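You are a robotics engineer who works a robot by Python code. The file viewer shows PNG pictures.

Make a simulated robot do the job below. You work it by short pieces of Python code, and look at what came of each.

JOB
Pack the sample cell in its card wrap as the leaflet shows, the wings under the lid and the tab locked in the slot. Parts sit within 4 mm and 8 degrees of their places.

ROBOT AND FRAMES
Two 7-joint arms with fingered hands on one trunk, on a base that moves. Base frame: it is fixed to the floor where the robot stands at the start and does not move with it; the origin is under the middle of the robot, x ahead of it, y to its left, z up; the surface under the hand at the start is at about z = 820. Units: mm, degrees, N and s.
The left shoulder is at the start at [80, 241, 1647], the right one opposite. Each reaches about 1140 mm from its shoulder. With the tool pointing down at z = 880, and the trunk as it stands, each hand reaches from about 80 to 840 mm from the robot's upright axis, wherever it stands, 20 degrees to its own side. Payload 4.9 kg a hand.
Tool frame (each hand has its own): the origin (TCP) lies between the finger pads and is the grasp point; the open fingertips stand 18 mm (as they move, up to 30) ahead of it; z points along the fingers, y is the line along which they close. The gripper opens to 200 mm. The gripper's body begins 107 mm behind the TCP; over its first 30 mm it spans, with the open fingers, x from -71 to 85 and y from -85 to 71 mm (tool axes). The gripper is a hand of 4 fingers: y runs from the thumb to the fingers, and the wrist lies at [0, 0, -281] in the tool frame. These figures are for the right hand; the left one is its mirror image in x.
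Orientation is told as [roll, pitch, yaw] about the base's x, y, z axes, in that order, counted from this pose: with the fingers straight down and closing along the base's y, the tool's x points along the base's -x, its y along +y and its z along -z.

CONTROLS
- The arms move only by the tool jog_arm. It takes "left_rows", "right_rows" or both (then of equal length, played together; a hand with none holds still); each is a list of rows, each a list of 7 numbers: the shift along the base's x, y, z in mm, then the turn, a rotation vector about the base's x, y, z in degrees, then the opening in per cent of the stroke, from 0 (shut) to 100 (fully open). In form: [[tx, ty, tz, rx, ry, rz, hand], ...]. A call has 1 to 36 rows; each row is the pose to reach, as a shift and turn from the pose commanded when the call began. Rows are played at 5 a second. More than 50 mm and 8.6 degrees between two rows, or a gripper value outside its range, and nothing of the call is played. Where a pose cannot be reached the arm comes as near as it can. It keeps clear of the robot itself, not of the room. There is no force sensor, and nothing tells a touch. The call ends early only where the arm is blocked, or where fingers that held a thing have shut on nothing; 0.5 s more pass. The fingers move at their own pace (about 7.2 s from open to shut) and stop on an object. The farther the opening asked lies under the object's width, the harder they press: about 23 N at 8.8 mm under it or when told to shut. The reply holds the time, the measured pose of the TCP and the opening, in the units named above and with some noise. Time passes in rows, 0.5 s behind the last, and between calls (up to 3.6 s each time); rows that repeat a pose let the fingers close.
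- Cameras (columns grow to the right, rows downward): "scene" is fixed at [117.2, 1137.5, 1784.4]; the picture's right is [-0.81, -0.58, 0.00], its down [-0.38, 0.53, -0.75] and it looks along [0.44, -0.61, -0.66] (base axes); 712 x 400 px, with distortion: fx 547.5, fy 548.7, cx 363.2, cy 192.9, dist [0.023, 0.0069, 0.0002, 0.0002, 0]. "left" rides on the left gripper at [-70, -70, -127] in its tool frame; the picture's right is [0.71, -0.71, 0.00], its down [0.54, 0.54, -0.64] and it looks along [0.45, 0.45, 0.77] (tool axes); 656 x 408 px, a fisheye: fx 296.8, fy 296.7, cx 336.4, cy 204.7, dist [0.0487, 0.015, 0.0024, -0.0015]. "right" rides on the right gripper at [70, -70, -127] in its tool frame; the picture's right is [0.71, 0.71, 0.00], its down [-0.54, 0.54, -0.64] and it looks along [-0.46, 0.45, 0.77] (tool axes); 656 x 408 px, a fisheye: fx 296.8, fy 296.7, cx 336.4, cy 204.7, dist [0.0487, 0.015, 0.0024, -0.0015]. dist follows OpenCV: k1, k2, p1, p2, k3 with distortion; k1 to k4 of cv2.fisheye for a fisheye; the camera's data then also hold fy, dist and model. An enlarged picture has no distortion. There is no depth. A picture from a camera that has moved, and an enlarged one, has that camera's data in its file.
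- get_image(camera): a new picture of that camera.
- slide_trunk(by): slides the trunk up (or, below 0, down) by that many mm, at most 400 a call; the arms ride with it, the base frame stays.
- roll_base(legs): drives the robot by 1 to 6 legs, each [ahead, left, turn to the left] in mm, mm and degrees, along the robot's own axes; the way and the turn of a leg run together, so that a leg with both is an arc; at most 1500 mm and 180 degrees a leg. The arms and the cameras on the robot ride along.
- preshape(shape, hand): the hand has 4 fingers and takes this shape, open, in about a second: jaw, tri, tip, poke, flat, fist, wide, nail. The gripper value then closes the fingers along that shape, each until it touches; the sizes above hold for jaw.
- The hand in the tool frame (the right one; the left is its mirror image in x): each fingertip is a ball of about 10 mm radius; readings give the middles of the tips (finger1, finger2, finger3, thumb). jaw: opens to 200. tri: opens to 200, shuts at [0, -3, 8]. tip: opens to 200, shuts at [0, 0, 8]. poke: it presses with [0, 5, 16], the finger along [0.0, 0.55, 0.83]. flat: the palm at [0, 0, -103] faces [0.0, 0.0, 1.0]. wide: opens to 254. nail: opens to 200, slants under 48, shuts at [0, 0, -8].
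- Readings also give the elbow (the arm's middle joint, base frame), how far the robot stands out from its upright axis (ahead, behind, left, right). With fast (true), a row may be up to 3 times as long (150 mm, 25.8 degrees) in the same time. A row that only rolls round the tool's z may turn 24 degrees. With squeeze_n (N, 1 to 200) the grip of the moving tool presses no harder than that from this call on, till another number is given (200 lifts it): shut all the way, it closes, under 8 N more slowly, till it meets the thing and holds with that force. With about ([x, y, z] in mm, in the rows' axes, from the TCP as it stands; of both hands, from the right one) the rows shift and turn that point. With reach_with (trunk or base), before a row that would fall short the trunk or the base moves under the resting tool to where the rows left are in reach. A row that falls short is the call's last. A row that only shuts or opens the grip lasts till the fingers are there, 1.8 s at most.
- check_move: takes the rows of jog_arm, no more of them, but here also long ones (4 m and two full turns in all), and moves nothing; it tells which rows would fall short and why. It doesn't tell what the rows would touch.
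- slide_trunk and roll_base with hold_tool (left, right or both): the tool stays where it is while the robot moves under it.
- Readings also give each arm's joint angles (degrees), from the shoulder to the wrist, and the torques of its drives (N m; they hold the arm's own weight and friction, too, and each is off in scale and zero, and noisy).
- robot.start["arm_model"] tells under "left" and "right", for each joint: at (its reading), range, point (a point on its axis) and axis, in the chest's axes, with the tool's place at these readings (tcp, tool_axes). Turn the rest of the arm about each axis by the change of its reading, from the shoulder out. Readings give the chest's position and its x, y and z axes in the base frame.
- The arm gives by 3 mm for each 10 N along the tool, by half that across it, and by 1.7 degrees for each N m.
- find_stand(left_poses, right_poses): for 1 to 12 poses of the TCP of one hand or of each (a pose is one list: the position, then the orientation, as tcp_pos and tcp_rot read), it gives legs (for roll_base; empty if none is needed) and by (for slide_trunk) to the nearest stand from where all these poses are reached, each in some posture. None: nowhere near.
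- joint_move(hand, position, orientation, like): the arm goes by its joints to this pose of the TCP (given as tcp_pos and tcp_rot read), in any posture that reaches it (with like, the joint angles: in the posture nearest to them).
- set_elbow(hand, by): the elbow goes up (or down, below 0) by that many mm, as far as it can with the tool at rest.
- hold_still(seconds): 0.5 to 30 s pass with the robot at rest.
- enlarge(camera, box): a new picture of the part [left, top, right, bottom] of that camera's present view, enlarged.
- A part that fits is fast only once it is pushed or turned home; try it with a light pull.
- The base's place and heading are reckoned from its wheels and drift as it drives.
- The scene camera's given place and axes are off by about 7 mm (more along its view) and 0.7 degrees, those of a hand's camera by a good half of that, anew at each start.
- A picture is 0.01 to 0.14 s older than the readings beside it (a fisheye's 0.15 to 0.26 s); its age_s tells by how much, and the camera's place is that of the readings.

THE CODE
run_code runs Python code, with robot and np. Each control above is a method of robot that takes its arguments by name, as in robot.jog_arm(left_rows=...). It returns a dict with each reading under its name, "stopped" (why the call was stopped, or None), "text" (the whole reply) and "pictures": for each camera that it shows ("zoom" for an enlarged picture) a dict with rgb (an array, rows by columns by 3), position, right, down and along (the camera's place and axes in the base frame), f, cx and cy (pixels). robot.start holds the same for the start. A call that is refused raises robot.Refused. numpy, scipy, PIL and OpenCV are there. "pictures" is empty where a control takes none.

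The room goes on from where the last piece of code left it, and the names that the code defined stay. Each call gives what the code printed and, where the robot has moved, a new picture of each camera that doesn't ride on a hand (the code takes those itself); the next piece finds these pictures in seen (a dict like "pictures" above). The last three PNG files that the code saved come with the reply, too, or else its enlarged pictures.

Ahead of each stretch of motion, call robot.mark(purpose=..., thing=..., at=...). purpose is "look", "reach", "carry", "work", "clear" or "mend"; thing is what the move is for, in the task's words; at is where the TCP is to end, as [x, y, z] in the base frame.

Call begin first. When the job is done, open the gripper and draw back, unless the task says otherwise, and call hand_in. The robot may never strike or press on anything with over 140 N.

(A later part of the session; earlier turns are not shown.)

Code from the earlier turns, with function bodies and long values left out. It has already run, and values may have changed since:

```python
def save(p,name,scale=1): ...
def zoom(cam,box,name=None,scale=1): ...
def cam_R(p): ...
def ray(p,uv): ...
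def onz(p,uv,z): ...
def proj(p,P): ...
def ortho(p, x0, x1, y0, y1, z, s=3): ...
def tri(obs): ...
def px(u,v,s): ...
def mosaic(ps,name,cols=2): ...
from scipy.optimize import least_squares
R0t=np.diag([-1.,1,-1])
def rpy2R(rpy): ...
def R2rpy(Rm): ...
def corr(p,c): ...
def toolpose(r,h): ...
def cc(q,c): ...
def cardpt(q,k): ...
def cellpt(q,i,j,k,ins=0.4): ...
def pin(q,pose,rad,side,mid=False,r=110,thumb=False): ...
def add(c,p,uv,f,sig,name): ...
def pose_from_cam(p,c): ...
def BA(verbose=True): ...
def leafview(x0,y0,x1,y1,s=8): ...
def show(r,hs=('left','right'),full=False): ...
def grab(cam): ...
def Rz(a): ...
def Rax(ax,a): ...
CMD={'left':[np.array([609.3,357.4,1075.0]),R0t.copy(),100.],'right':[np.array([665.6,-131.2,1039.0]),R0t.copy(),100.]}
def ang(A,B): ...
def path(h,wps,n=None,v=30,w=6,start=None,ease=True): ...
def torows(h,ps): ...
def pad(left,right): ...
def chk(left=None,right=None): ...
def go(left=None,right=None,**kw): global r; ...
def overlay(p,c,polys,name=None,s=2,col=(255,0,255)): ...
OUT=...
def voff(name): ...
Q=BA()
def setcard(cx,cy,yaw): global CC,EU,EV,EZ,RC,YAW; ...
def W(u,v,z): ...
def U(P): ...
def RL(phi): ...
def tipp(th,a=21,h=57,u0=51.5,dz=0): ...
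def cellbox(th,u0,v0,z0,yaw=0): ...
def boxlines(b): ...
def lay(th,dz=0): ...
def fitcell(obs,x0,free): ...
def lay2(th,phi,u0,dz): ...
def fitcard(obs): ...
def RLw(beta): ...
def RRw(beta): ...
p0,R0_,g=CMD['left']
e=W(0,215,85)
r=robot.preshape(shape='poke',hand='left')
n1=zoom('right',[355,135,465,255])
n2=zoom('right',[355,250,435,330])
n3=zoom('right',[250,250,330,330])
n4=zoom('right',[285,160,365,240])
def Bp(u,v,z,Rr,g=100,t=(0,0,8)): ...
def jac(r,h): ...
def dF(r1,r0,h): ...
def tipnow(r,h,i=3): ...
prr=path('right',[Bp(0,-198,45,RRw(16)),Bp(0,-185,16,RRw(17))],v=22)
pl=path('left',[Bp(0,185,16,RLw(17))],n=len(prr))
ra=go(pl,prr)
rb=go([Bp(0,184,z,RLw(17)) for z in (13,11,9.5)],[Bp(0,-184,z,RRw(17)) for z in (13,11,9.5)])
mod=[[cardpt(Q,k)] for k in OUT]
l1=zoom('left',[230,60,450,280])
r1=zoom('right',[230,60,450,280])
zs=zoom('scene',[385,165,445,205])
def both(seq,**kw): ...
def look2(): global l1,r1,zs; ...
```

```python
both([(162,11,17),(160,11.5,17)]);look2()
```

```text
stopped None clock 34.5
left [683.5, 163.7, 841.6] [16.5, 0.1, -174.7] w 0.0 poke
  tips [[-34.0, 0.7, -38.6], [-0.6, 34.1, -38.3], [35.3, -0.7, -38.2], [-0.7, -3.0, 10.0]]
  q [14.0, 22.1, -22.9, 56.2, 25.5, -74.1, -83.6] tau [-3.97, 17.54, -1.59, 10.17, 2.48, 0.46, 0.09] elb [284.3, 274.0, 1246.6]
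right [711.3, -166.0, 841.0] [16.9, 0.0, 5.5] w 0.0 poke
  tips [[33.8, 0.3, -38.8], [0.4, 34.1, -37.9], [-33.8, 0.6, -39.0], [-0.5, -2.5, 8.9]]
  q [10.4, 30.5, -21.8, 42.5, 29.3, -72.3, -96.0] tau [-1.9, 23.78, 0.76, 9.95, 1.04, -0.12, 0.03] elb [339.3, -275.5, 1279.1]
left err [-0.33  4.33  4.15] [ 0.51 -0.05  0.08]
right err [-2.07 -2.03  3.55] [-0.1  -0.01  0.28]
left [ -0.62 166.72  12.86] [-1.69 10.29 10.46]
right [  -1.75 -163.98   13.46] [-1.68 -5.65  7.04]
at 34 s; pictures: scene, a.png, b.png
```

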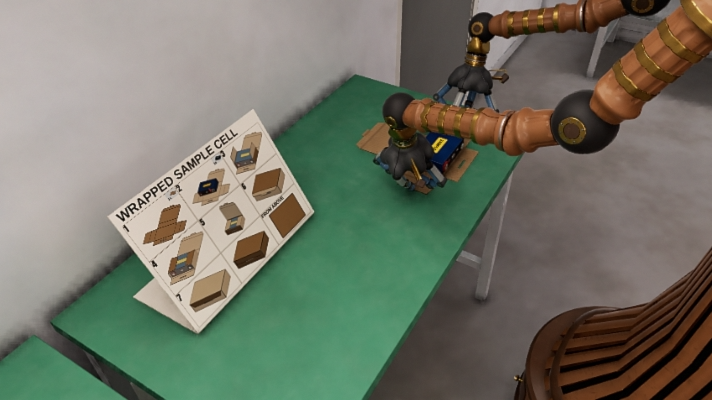

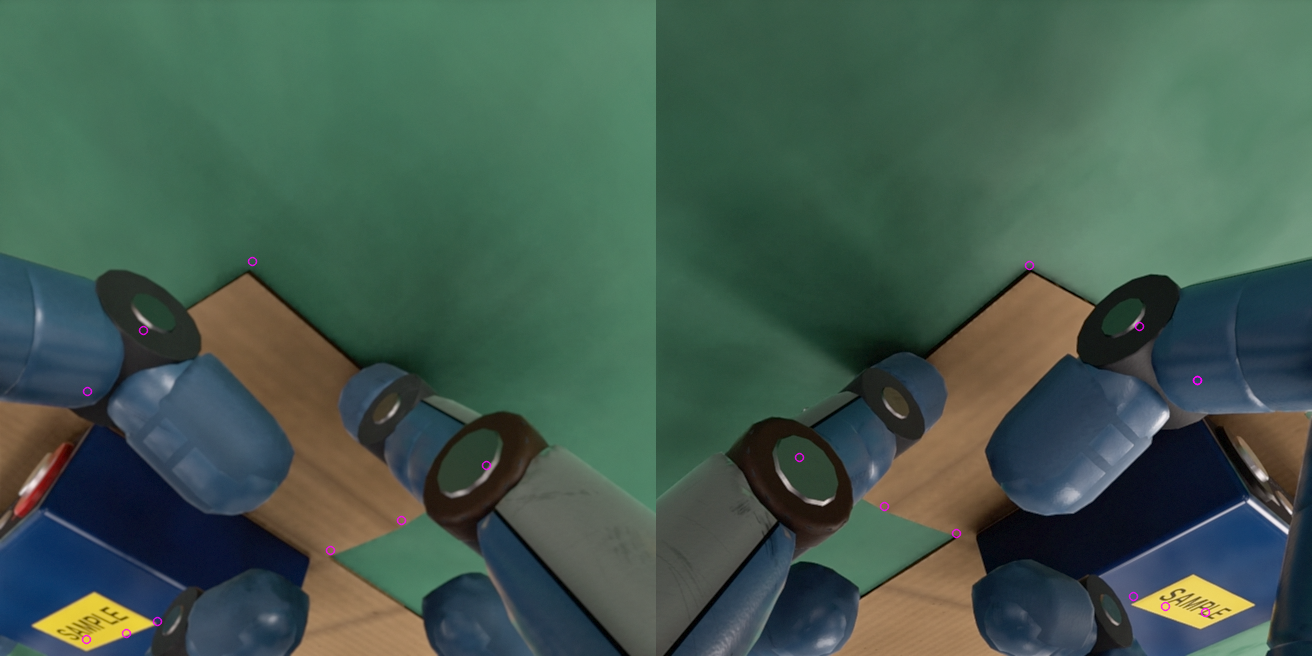

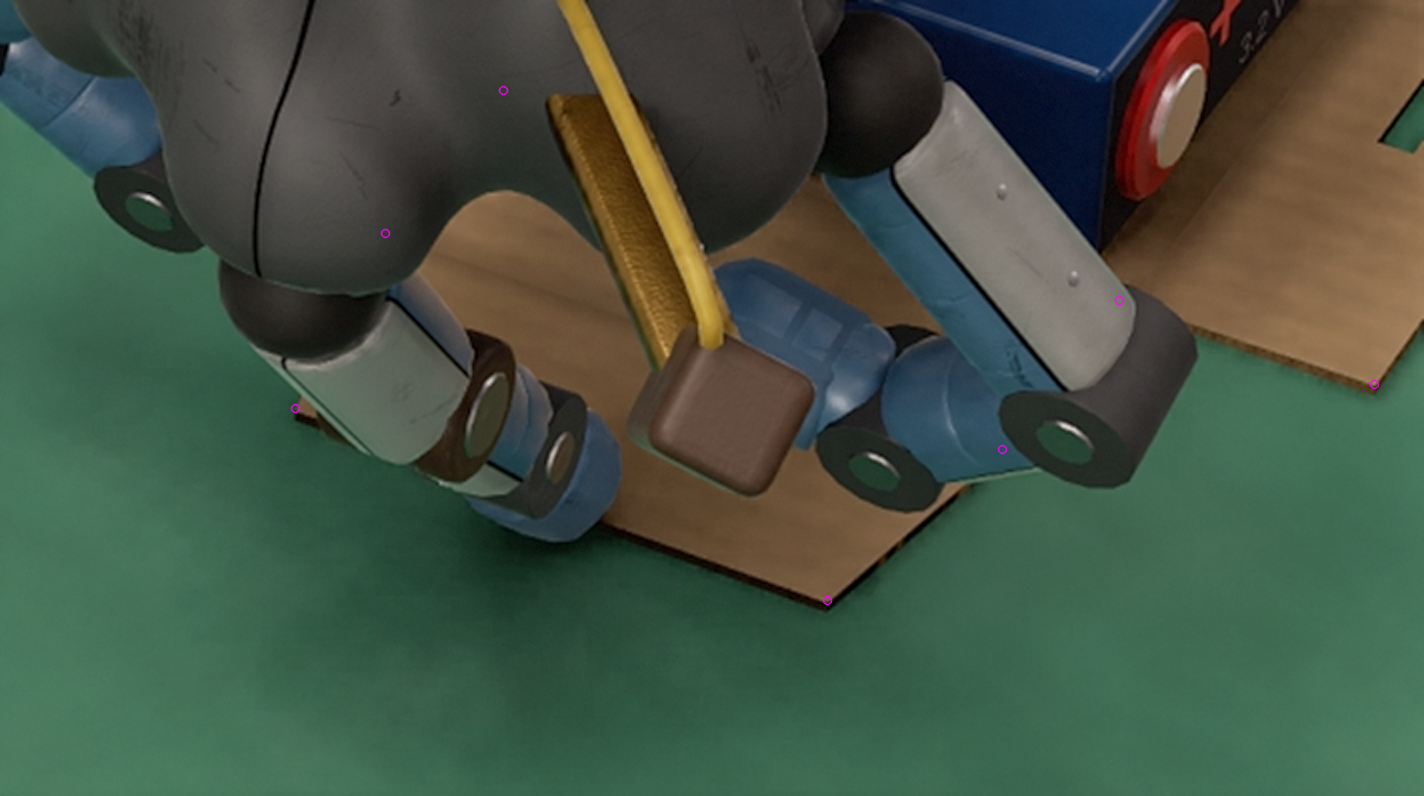

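```python
both([(160,14,17),(160,17,17),(160,20,17)]);look2()
```

```text
stopped None clock 35.6
left [684.6, 162.2, 845.8] [16.5, 0.2, -174.7] w 0.0 poke
  tips [[-34.0, 0.7, -38.6], [-0.6, 34.1, -38.3], [35.3, -0.7, -38.2], [-0.1, -5.8, 10.2]]
  q [14.2, 21.5, -23.0, 58.0, 25.2, -75.0, -83.2] tau [-2.97, 20.96, -0.12, 13.5, 2.98, -0.16, 0.07] elb [275.1, 275.7, 1243.1]
right [711.7, -166.5, 846.3] [16.9, 0.1, 5.2] w 0.0 poke
  tips [[33.8, 0.3, -38.8], [0.4, 34.1, -37.9], [-33.8, 0.6, -39.0], [-0.5, -2.5, 8.9]]
  q [11.0, 29.5, -22.0, 45.3, 28.7, -73.9, -95.2] tau [-0.74, 25.53, 1.51, 12.63, 1.48, -0.72, -0.06] elb [331.6, -272.4, 1274.9]
left err [ 0.77  2.83 -0.15] [ 0.52 -0.15  0.08]
right err [-1.67 -2.53  0.35] [-0.11  0.09 -0.02]
left [  0.96 167.76  16.07] [ 0.98  8.34 -0.15]
right [  -1.41 -164.52   18.76] [ 0.63 -4.72 -0.44]
at 36 s; pictures: scene, a.png, b.png
```

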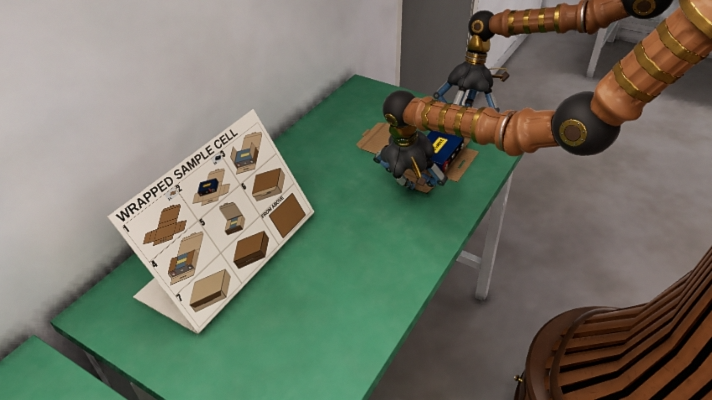

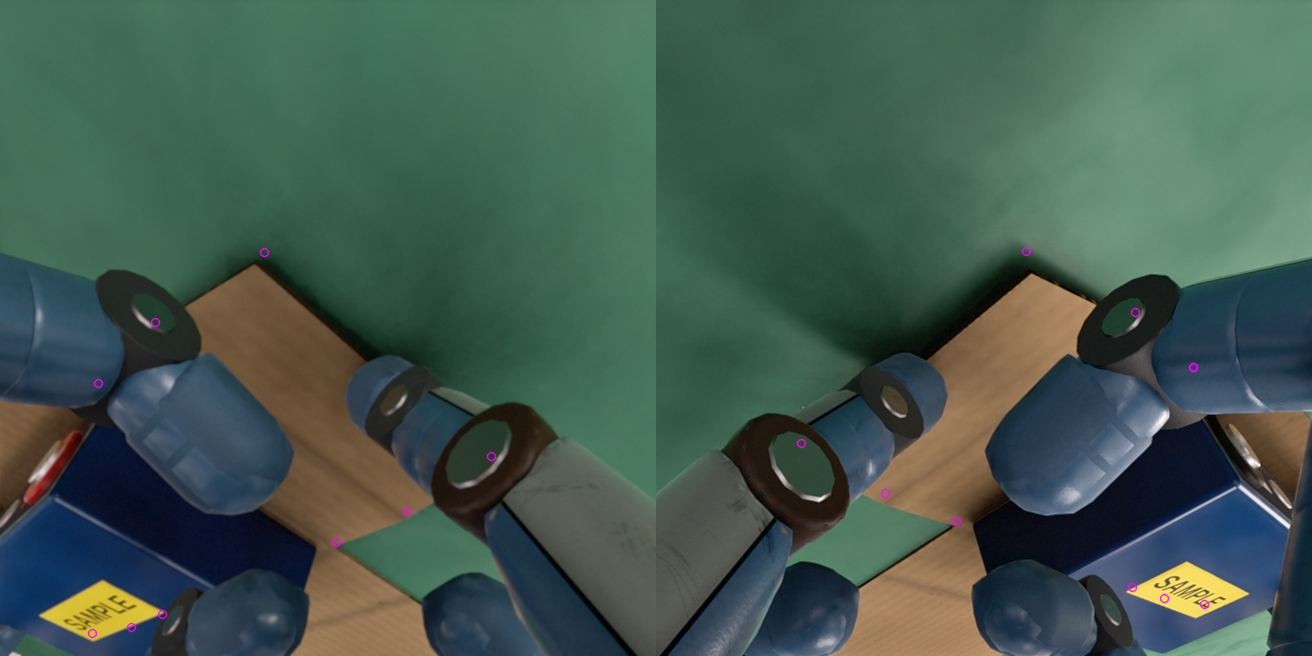

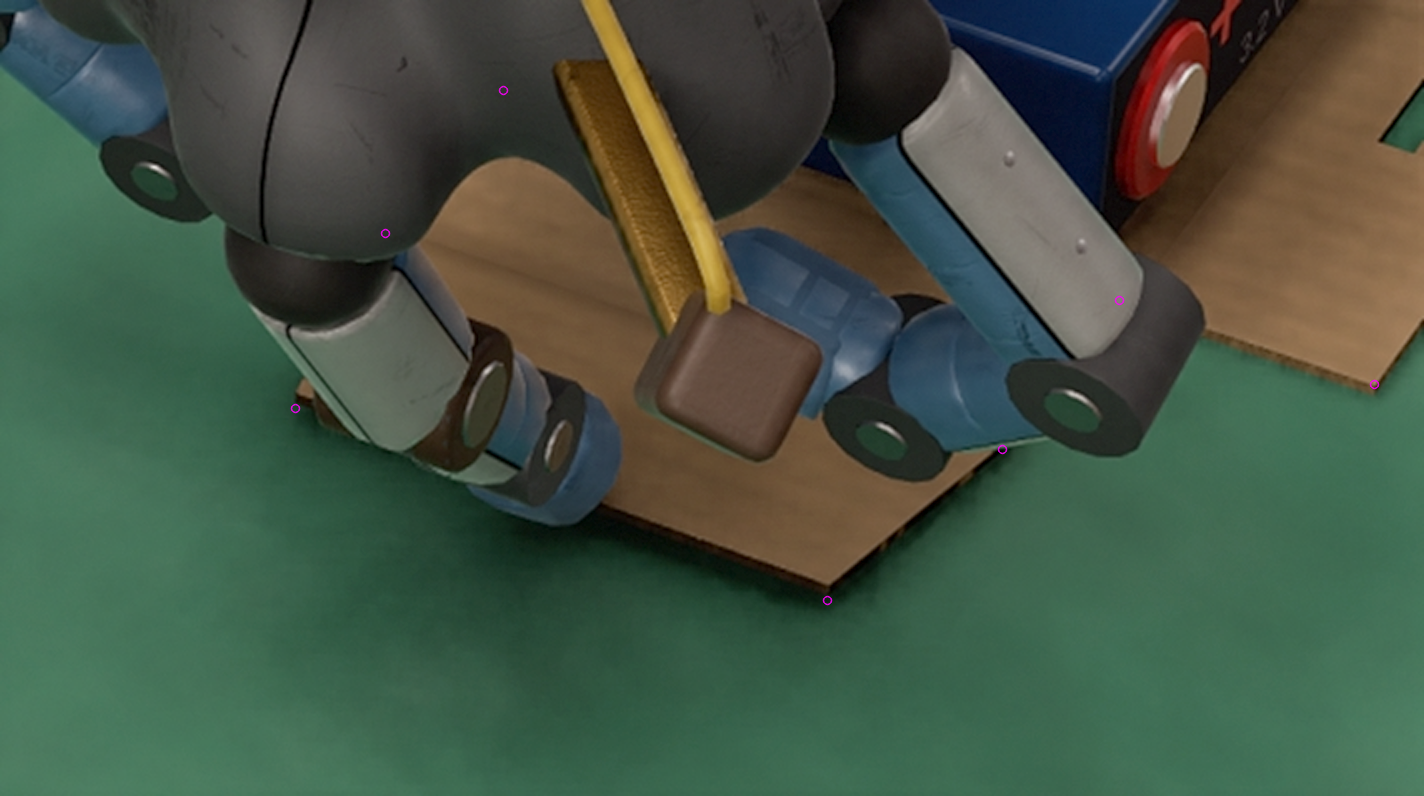

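```python
def wingball(al,ga,pre=1.5):
    a=np.radians(al);g=np.radians(al+ga)
    return 78.7+41.6*np.cos(a)+45*np.cos(g)+.8-pre*np.cos(a), .8+41.6*np.sin(a)+45*np.sin(g)+11.3-pre*np.sin(a)
seq=[(160.5,26,17),(160,34,17)]+[(*wingball(t,t),17) for t in (15,20,25,30,35)]
print(np.array(seq));both(seq)
L=grab('left');R=grab('right');mosaic([L,R],'a.png');zs=zoom('scene',[370,105,490,205],'b.png',1.8)
```

```text
[[160.5   26.    17.  ]
 [160.    34.    17.  ]
 [157.2   44.98  17.  ]
 [151.65  54.74  17.  ]
 [144.77  63.52  17.  ]
 [136.73  71.12  17.  ]
 [127.74  77.39  17.  ]]
stopped None clock 37.5
left [686.4, 127.0, 902.8] [16.9, 0.1, -174.8] w 0.0 poke
  tips [[-34.0, 0.7, -38.6], [-0.6, 34.1, -38.3], [35.3, -0.7, -38.2], [-0.6, -0.3, 8.5]]
  q [12.8, 20.0, -23.5, 68.3, 24.3, -82.5, -77.4] tau [0.78, 22.23, 2.18, 14.04, 0.67, -0.02, 0.15] elb [265.8, 268.2, 1240.9]
right [708.7, -133.1, 903.4] [16.9, 0.1, 5.2] w 0.0 poke
  tips [[33.8, 0.3, -38.8], [0.4, 34.1, -37.9], [-33.8, 0.6, -39.0], [-0.2, -0.6, 7.3]]
  q [10.9, 25.9, -22.7, 59.6, 26.7, -82.9, -88.6] tau [1.74, 27.08, 1.9, 12.17, 0.43, -0.15, -0.16] elb [306.3, -266.5, 1259.8]
left err [-0.37 -0.24 -0.54] [ 0.11 -0.09 -0.02]
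right err [-1.73 -1.26  0.06] [-0.11  0.09 -0.02]
left [ -0.97 127.69  76.28] [-0.39  0.9   0.03]
right [  -1.65 -129.63   77.94] [-0.97 -0.96  0.77]
at 38 s; pictures: scene, a.png, b.png
```

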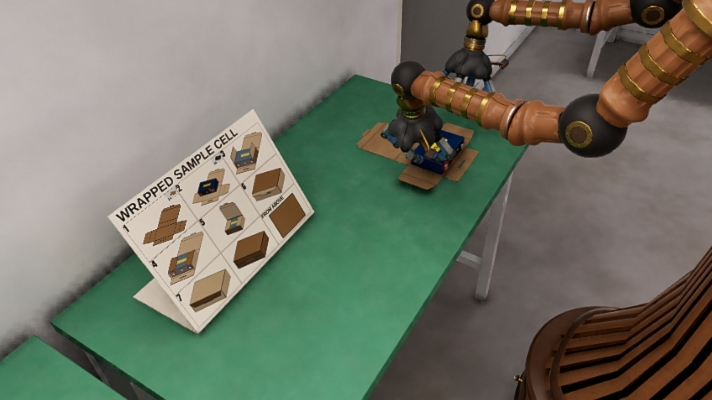

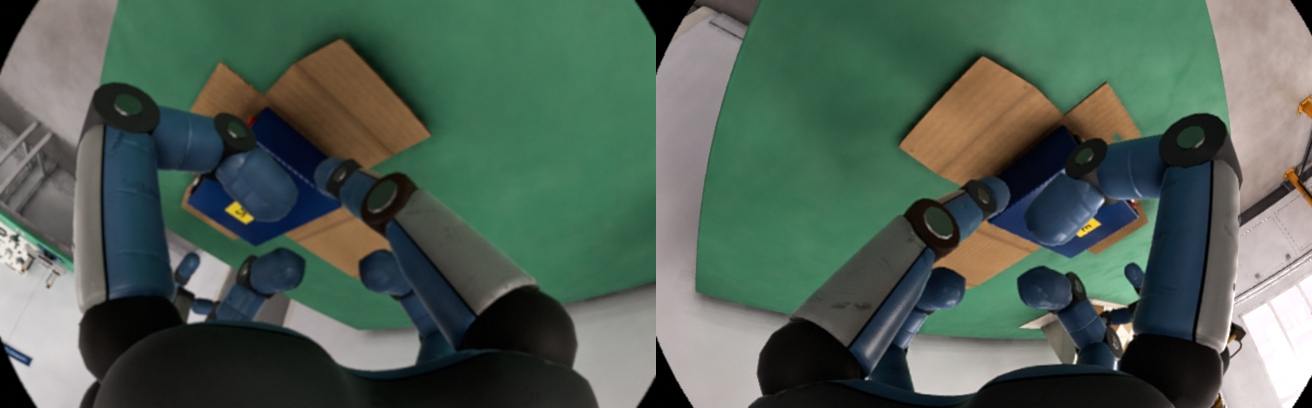

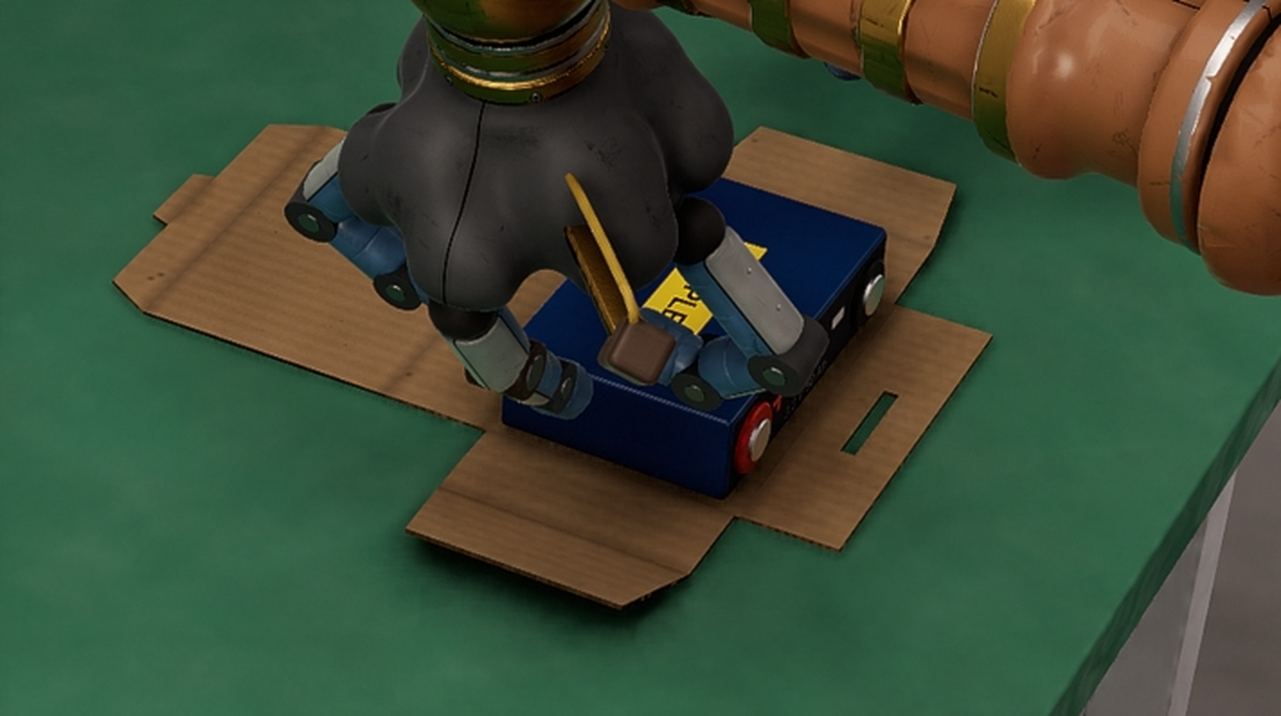

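```python
D=dict(bv=78.7,wall=41.6,wing=45,wu=45.4,wcu=53.6,bf=55.2,fw=41.4,fv=78,s0=17.95,s1=23.9,sv=22,bb=54.5,bk=43.6,lid=113.5,lip=23.5,tab=9.3,lv=78.5,lipv=66.5,tv0=20.2,tv1=17.2)
ST=dict(du=0.,dv=0.,dyaw=0.,La=0.,Lg=0.,Ra=0.,Rg=0.,F=0.,B1=0.,B2=0.,B3=0.,B4=0.)
def cardmodel(s,D=D):
    s={**D,**s};P={};z0=.5
    def dr(a): return np.array([np.cos(np.radians(a)),np.sin(np.radians(a))])
    for n,sg in(('L',1),('R',-1)):
        p0=np.array([s['bv'],z0]);p1=p0+s['wall']*dr(s[n+'a']);p2=p1+s['wing']*dr(s[n+'a']+s[n+'g'])
        for e,su in(('f',-1),('b',1)):
            P['b'+n+e]=(su*53.9,sg*p0[0],p0[1]);P[n+'c_'+e]=(su*s['wcu'],sg*p1[0],p1[1]);P[n+'w_'+e]=(su*s['wu'],sg*p2[0],p2[1])
        f0=np.array([s['bf'],z0])
        for k,l,w in(('f0'+n,0,s['fv']),('f'+n,s['fw'],s['fv']),('sa'+n,s['s0'],s['sv']),('sb'+n,s['s1'],s['sv'])):
            p=f0+l*dr(s['F']);P[k]=(-p[0],sg*w,p[1])
        p=np.array([s['bb'],z0]);a=0;P['k0'+n]=(p[0],sg*s['lv'],p[1])
        for k,l,an,w in(('bk','bk','B1','lv'),('lid','lid','B2','lv'),('lip','lip','B3','lipv'),('tab','tab','B4','tv1')):
            if k=='tab': P['tab'+n+'0']=(p[0],sg*s['tv0'],p[1])
            a+=s[an];p=p+s[l]*dr(a);P[k+n]=(p[0],sg*s[w],p[1])
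    Ry=Rz(s['dyaw'])
    return {k:W(*(Ry@np.array(v)+[s['du'],s['dv'],s.get('dz',0)])) for k,v in P.items()}
PANELS=[['bLf','Lc_f','Lc_b','bLb'],['Lc_f','Lw_f','Lw_b','Lc_b'],['bRf','Rc_f','Rc_b','bRb'],['Rc_f','Rw_f','Rw_b','Rc_b'],['f0L','fL','fR','f0R'],['saL','sbL','sbR','saR'],['k0L','bkL','bkR','k0R'],['bkL','lidL','lidR','bkR'],['lidL','lipL','lipR','lidR'],['tabL0','tabL','tabR','tabR0']]
def cardlines(s): m=cardmodel(s);return [[m[k] for k in p+p[:1]] for p in PANELS]
def carddots(s): return [[v] for v in cardmodel(s).values()]
def fitst(obs,free,s0=None,upd=True):
    s0=dict(s0 or ST)
    def res(y):
        m=cardmodel({**s0,**dict(zip(free,y))});o=[]
        for p,c,s,pts in obs:
            q=corr(p,cc(Q,c))
            for k,uv in pts.items(): o.append((proj(q,m[k])[0]-px(*uv,s))/p['f']*np.linalg.norm(m[k]-q['position']))
        return np.concatenate(o)
    s=least_squares(res,[{**D,'dz':0,**s0}[k]+1e-2 for k in free]);out=dict(zip(free,[round(float(x),2) for x in s.x]));print(out,'res',s.fun.round(1))
    if upd: ST.update(out)
    return out
fitst([(zs,'S',1.8,{'Lw_b':(405,530),'Lw_f':(621,606),'Lc_f':(690,572),'bLf':(735,518),'bLb':(483,430),'fL':(838,549),'fR':(993,335),'lipL':(112,280),'lipR':(270,124),'Rw_f':(957,184),'Rw_b':(759,126),'Rc_f':(933,250)}),
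(R,'R',1,{'Rw_f':(983-656,56),'Rw_b':(900-656,146),'Rc_f':(1030-656,81),'Rc_b':(926-656,180)}),(L,'L',1,{'Lw_f':(342,39),'Lw_b':(430,134),'Lc_f':(298,62)})],['du','dv','dyaw','La','Lg','Ra','Rg'])
m=cardmodel(ST);print([U(m[k]) for k in('Lw_f','Lc_f','Rw_f','Rc_f')])
```

```text
{'du': 0.59, 'dv': -0.98, 'dyaw': 0.13, 'La': 0.11, 'Lg': 17.54, 'Ra': 5.39, 'Rg': -3.13} res [-0.  -0.8  0.3 -0.5 -0.6  1.1 -0.1 -1.4  0.9 -0.1  0.1 -0.3 -0.7 -0.3 -0.7  0.9 -1.1  0.9 -0.5 -1.2  0.2 -1.3 -0.  -2.6 -2.7 -2.1 -3.9 -0.7  1.4  1.8  7.8 -5.5  1.4
 -0.4  2.1  0.2 -0.3  0.2]
[array([-45.18, 162.1 ,  14.22]), array([-53.28, 119.2 ,   0.58]), array([ -44.44, -166.16,    6.18]), array([ -52.74, -121.22,    4.41])]
at 38 s; pictures: none, as the robot has not moved
```

```python
l1=zoom('left',[240,20,450,190]);r1=zoom('right',[230,40,430,200])
overlay(l1,'L',carddots(ST),'a.png',1.5);overlay(r1,'R',carddots(ST),'b.png',1.5);
```

```text
at 38 s; pictures: a.png, b.png
```

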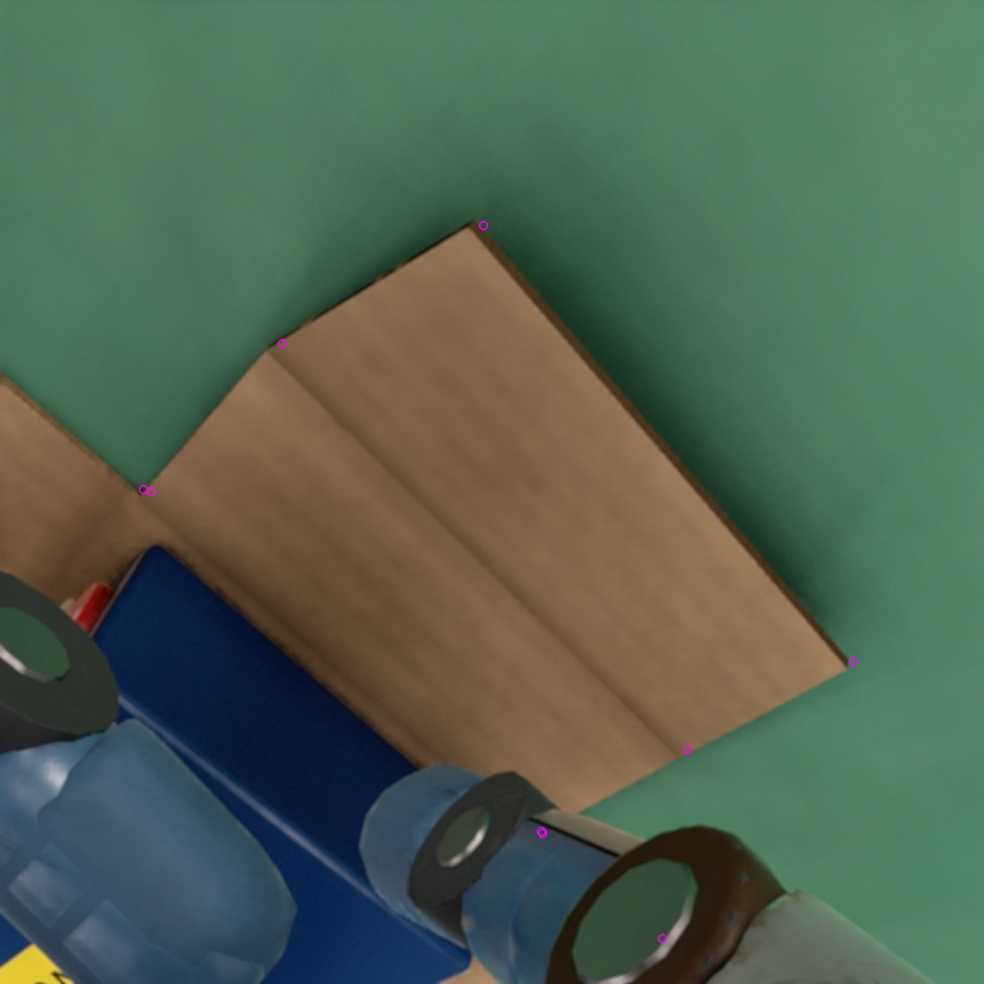

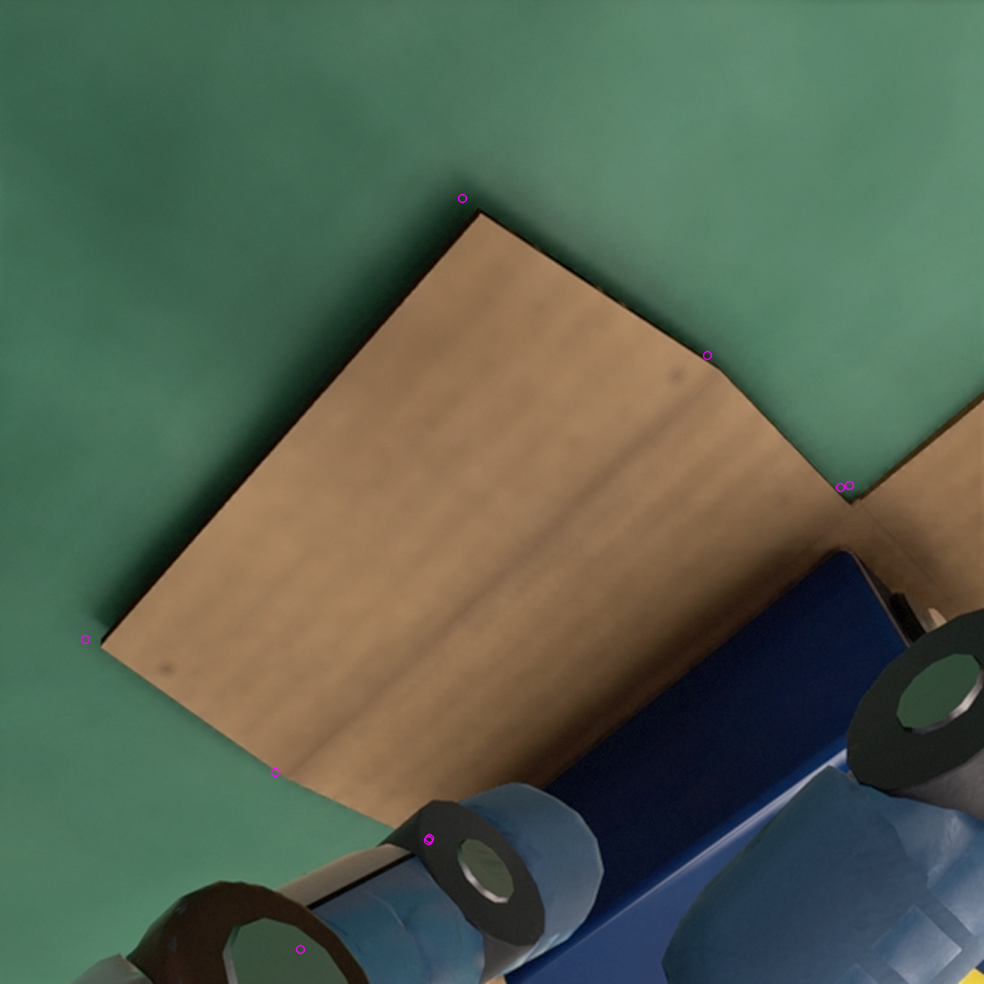

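```python
VO={}
def fitst(obs,free,s0=None,upd=True):
    s0=dict(s0 or ST);nf=len(free)
    def res(y):
        m=cardmodel({**s0,**dict(zip(free,y))});o=[]
        for p,c,s,pts in obs:
            q=corr(p,cc(Q,c));i='SLR'.index(c);q['position']=q['position']+y[nf+3*i:nf+3*i+3]
            for k,uv in pts.items(): o.append((proj(q,m[k])[0]-px(*uv,s))/p['f']*((m[k]-q['position'])@q['along']))
        return np.r_[np.concatenate(o),y[nf:nf+3]*.5/.5,y[nf+3:]*.5/1.3]
    s=least_squares(res,[{**D,'dz':0,**s0}[k]+1e-2 for k in free]+[0]*9);out=dict(zip(free,[round(float(x),2) for x in s.x]));print(out,'res',s.fun[:-9].round(1),'voff',s.x[nf:].round(1))
    for i,c in enumerate('SLR'): VO[c]=s.x[nf+3*i:nf+3*i+3]
    if upd: ST.update(out)
    return out
fitst([(zs,'S',1.8,{'Lw_b':(405,530),'Lw_f':(621,606),'Lc_f':(690,572),'bLf':(735,518),'bLb':(483,430),'fL':(838,549),'fR':(993,335),'lipL':(112,280),'lipR':(270,124),'Rw_f':(957,184),'Rw_b':(759,126),'Rc_f':(933,250)}),
(r1,'R',1.5,{'Rw_f':(481,211),'Rw_b':(101,644),'Rc_f':(720,368),'Rc_b':(285,779),'bRf':(851,503)}),(l1,'L',1.5,{'Lw_f':(471,223),'Lw_b':(848,666),'Lc_f':(268,347),'bLf':(143,494),'Lc_b':(680,758)})],['du','dv','dyaw','La','Lg','Ra','Rg'])
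m=cardmodel(ST);print([U(m[k]) for k in('Lw_f','Lc_f','Rw_f','Rc_f')])
```

```text
{'du': 0.08, 'dv': -0.31, 'dyaw': -0.02, 'La': 2.2, 'Lg': 13.44, 'Ra': 2.89, 'Rg': -0.14} res [-0.4 -0.5 -0.1 -0.  -0.6  0.1 -0.1 -1.1  1.   0.   0.1  0.1 -0.3  0.2 -0.4  0.8 -0.4  0.8  0.   0.3  0.8  0.1  0.3 -0.8 -0.2  0.2 -0.1  0.5 -0.3 -0.4  0.2 -0.4  0.3
 -0.1  0.5  0.2  0.  -0.3  0.2  0.3 -0.3 -0.2 -0.2 -0.1] voff [-0.   0.1 -0.2  0.7  1.4 -1.4 -0.5 -2.3 -1.6]
[array([-45.26, 163.31,  14.23]), array([-53.48, 119.98,   2.1 ]), array([ -45.38, -165.49,    4.76]), array([ -53.56, -120.54,    2.6 ])]
at 38 s; pictures: none, as the robot has not moved
```

```python
robot.mark(purpose='mend',thing='wings of the card wrap',at=Bp(0,174,12,RLw(17))[0].tolist())
pl=path('left',[Bp(0,172,48,RLw(17)),Bp(0,182,22,RLw(17)),Bp(0,180,12.3,RLw(17))],n=8)+[Bp(0,v,12.2,RLw(17)) for v in(177,174)]
prr=path('right',[Bp(0,-168,45,RRw(17)),Bp(0,-177,22,RRw(17)),Bp(0,-175,12.3,RRw(17))],n=8)+[Bp(0,-v,12.2,RRw(17)) for v in(171,168)]
rr=go(pl,prr)
for h in('left','right'): print(h,tipnow(rr,h),dF(rr,ra,h))
look2()
```

```text
stopped None clock 40.0
left [683.4, 173.8, 839.2] [17.0, 0.1, -174.9] w 0.0 poke
  tips [[-34.0, 0.7, -38.6], [-0.6, 34.1, -38.3], [35.3, -0.7, -38.2], [0.2, 0.7, 8.3]]
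  q [14.8, 21.7, -22.2, 56.3, 25.6, -74.2, -85.2] tau [1.08, 21.18, 2.48, 12.43, 0.54, -0.25, 0.05] elb [276.9, 276.2, 1246.3]
right [712.2, -173.9, 837.9] [17.0, 0.0, 5.4] w 0.0 poke
  tips [[33.8, 0.3, -38.8], [0.4, 34.1, -37.9], [-33.8, 0.6, -39.0], [-0.1, 0.1, 8.6]]
  q [10.9, 30.2, -21.4, 42.8, 29.0, -72.5, -96.6] tau [0.71, 27.46, 2.46, 11.23, 0.43, -0.08, -0.07] elb [339.5, -274.0, 1278.1]
left err [0.84 0.49 1.05] [ 0.01 -0.1  -0.12]
right err [-1.9  -1.97 -0.25] [-0.   -0.    0.18]
left [  1.09 173.66  13.17] [0.2  0.37 1.75]
right [  -1.98 -169.52   11.41] [-1.52 -1.52  1.98]
at 40 s; pictures: scene, a.png, b.png
```

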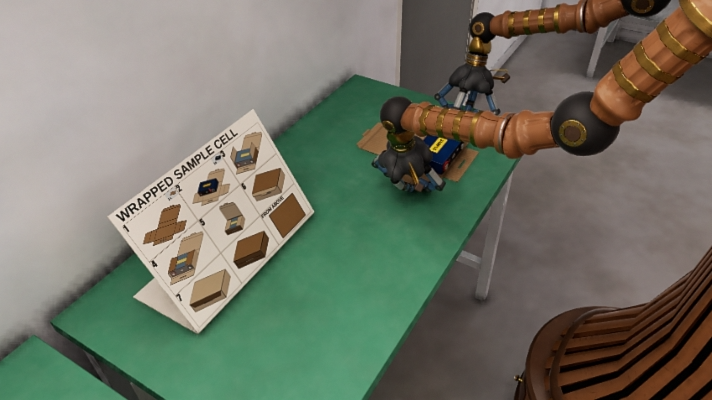

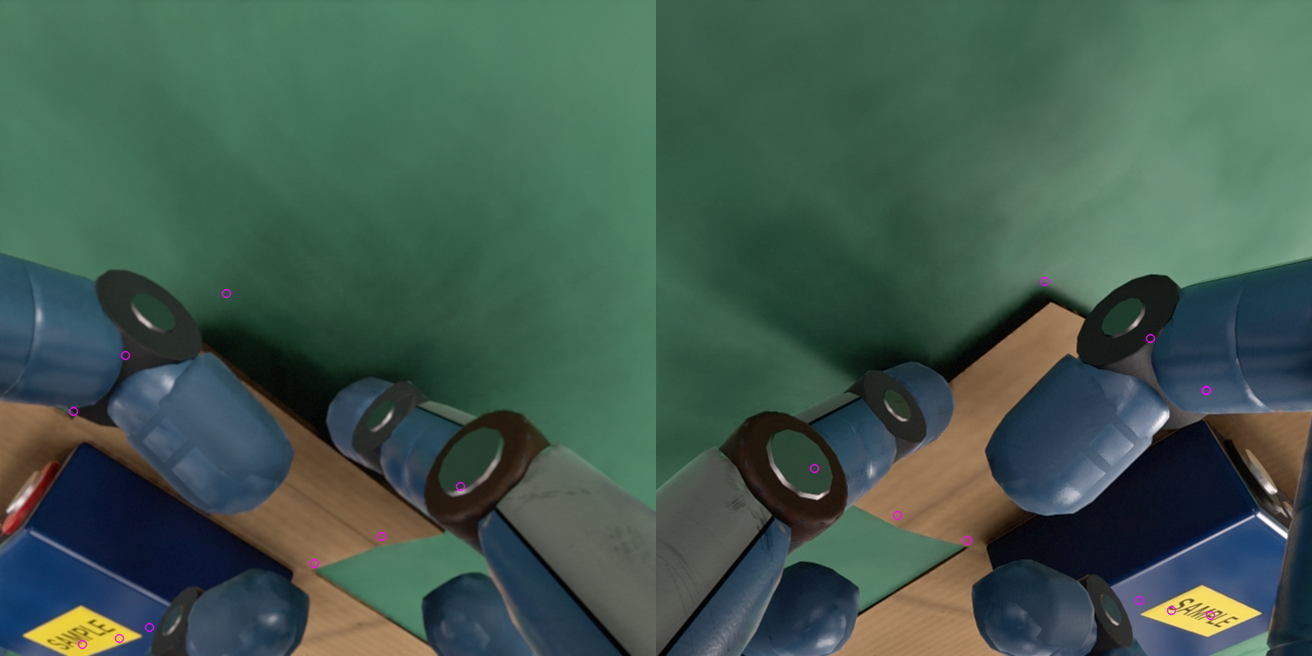

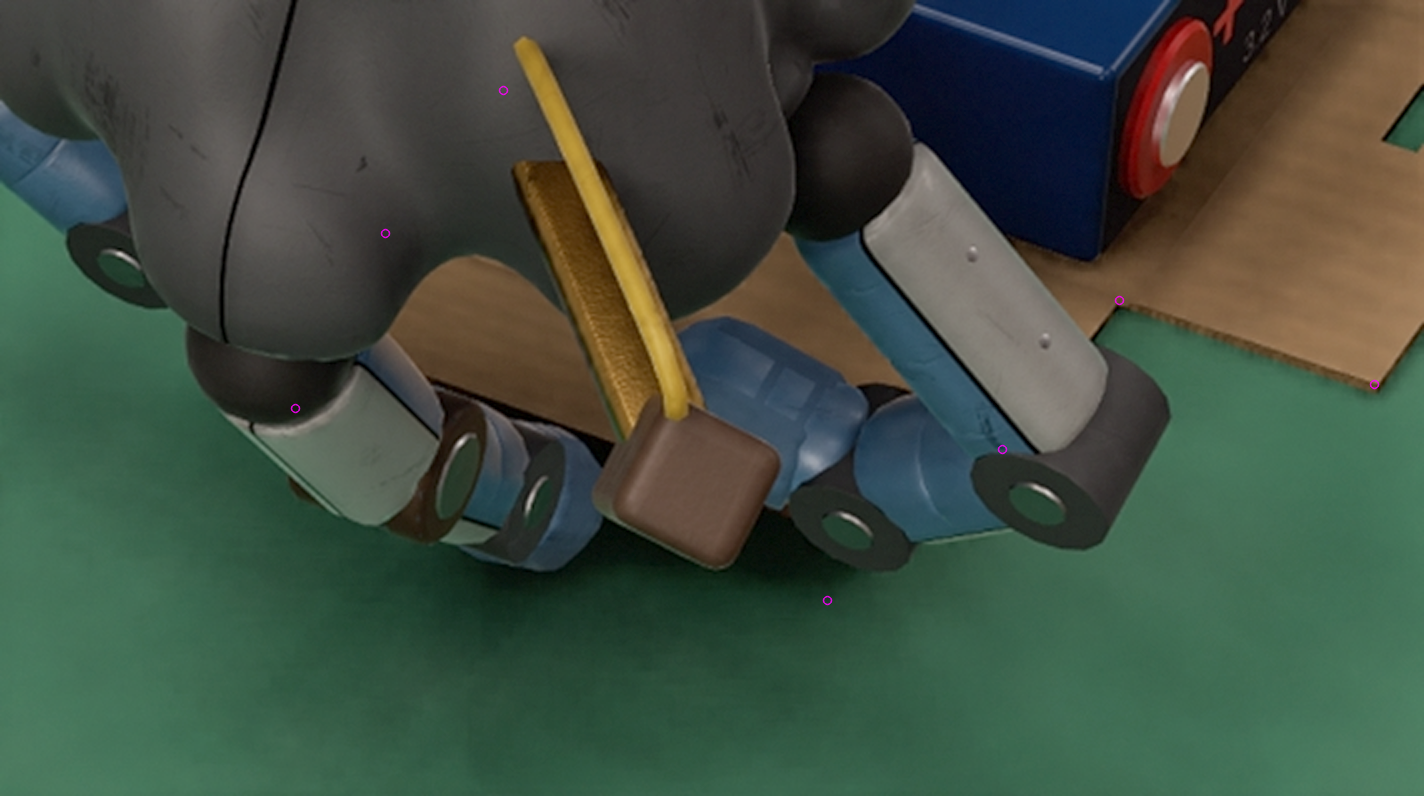

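```python
def camtool(p,c):
    # tool pose consistent with this picture's camera data
    return pose_from_cam(p,c)
def circ(cn,rad,ax):
    ax=ax/np.linalg.norm(ax);a=np.cross(ax,[.3,.1,1]);a/=np.linalg.norm(a);b=np.cross(ax,a)
    return [cn+rad*(a*np.cos(t)+b*np.sin(t)) for t in np.linspace(0,2*np.pi,30)]
def tipcirc(p,c,rr):
    t,Rm=camtool(p,c);o=corr(p,cc(Q,c))['position']
    return [circ(t+Rm@np.array(f),10,t+Rm@np.array(f)-o) for f in rr[{'L':'left','R':'right'}[c]+'_fingertips']]
overlay(l1,'L',carddots(ST)+tipcirc(l1,'L',rr),'a.png',2);overlay(r1,'R',carddots(ST)+tipcirc(r1,'R',rr),'b.png',2)
for p,c in((l1,'L'),(r1,'R')): t,Rm=camtool(p,c);print(U(t+Rm@[0,0,8]))
```

```text
[  1.1  172.3   11.73]
[  -1.87 -168.33   14.44]
at 40 s; pictures: a.png, b.png
```

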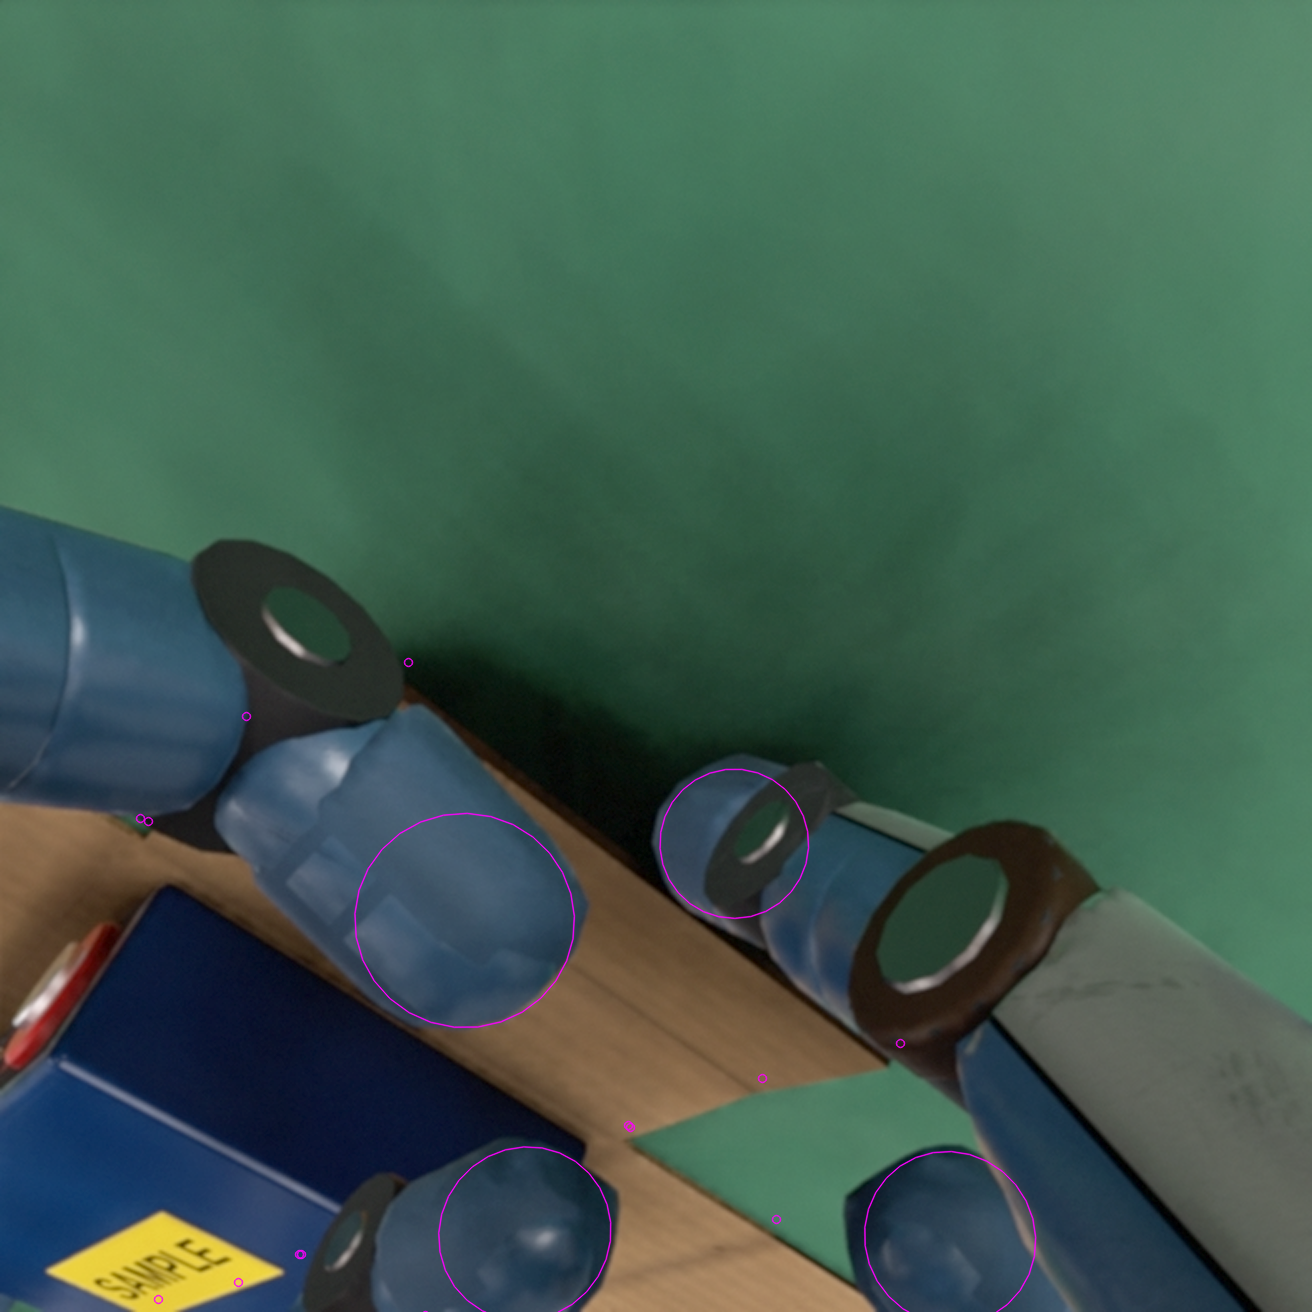

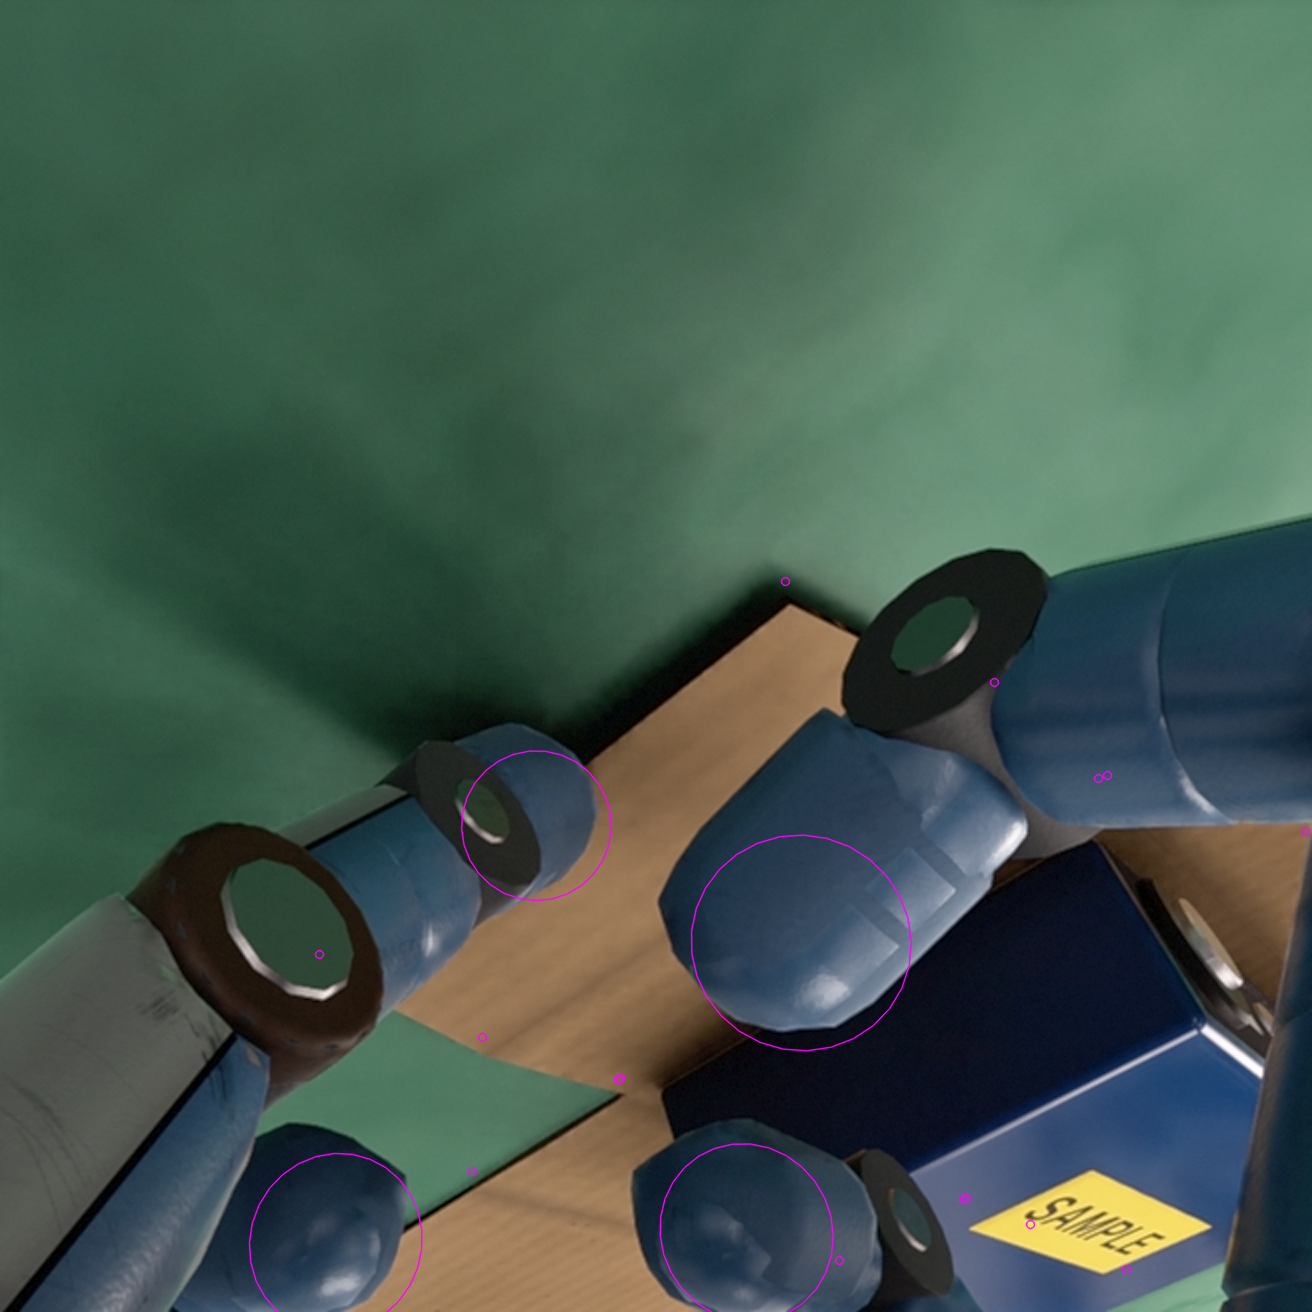

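```python
CMD['right'][0]=CMD['right'][0]+RC@[-2,-3.8,0];CMD['left'][0]=CMD['left'][0]+RC@[.5,.3,0]
robot.mark(purpose='work',thing='wings of the card wrap',at=Bp(0,86,38,RLw(17))[0].tolist())
def edge(psi,rr_): return np.array([78.7+rr_*np.cos(np.radians(psi)),1.2+rr_*np.sin(np.radians(psi))])
el=[edge(*x)+[10.3,-2.5] for x in[(10,84.6),(12,84.2),(15,83.6),(18,83),(22,82),(26,81),(31,79.5)]]
er=[edge(*x)+[7.6,6.6] for x in[(3,83.8),(5,83.4),(8,83.2),(12,82.9),(17,82.2),(24,81),(31,79.5)]]
print(np.array(el),np.array(er))
def both2(el,er,b=17):
    global rr
    rr=go([Bp(0,e[0],e[1],RLw(e[2] if len(e)>2 else b)) for e in el],[Bp(0,-e[0],e[1],RRw(e[2] if len(e)>2 else b)) for e in er])
    for h in('left','right'): print(h,tipnow(rr,h),dF(rr,ra,h))
def look3(box=[370,105,490,205]):
    global L,R,zs
    L=grab('left');R=grab('right');mosaic([L,R],'a.png');zs=zoom('scene',box,'b.png',1.8)
both2(el,er);look3()
```

```text
[[172.31  13.39]
 [171.36  16.21]
 [169.75  20.34]
 [167.94  24.35]
 [165.03  29.42]
 [161.8   34.21]
 [157.14  39.65]] [[169.99  12.19]
 [169.38  15.07]
 [168.69  19.38]
 [167.39  25.04]
 [164.91  31.83]
 [160.3   40.75]
 [154.44  48.75]]
stopped None clock 41.9
left [683.6, 156.2, 866.7] [17.0, 0.1, -174.8] w 0.0 poke
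  tips [[-34.0, 0.7, -38.6], [-0.6, 34.1, -38.3], [35.3, -0.7, -38.2], [0.1, -0.1, 8.2]]
  q [14.2, 20.4, -22.5, 62.2, 24.7, -78.1, -82.1] tau [1.41, 22.18, 2.08, 13.3, 0.7, -0.17, 0.11] elb [270.8, 274.3, 1238.9]
right [712.6, -155.7, 875.1] [16.9, 0.0, 5.3] w 0.0 poke
  tips [[33.8, 0.3, -38.8], [0.4, 34.1, -37.9], [-33.8, 0.6, -39.0], [-0.1, 0.1, 8.6]]
  q [11.3, 27.5, -21.9, 52.6, 27.4, -78.6, -92.5] tau [1.97, 26.73, 3.0, 12.13, 0.41, -0.23, -0.03] elb [317.7, -272.1, 1269.1]
left err [-0.49 -0.32  1.1 ] [ 0.01 -0.1  -0.02]
right err [-0.26  2.73  0.4 ] [-0.1  -0.01  0.08]
left [ -0.4  156.91  40.53] [0.05 0.42 0.12]
right [   0.08 -151.44   48.6 ] [-0.66 -0.45  0.44]
at 42 s; pictures: scene, a.png, b.png
```

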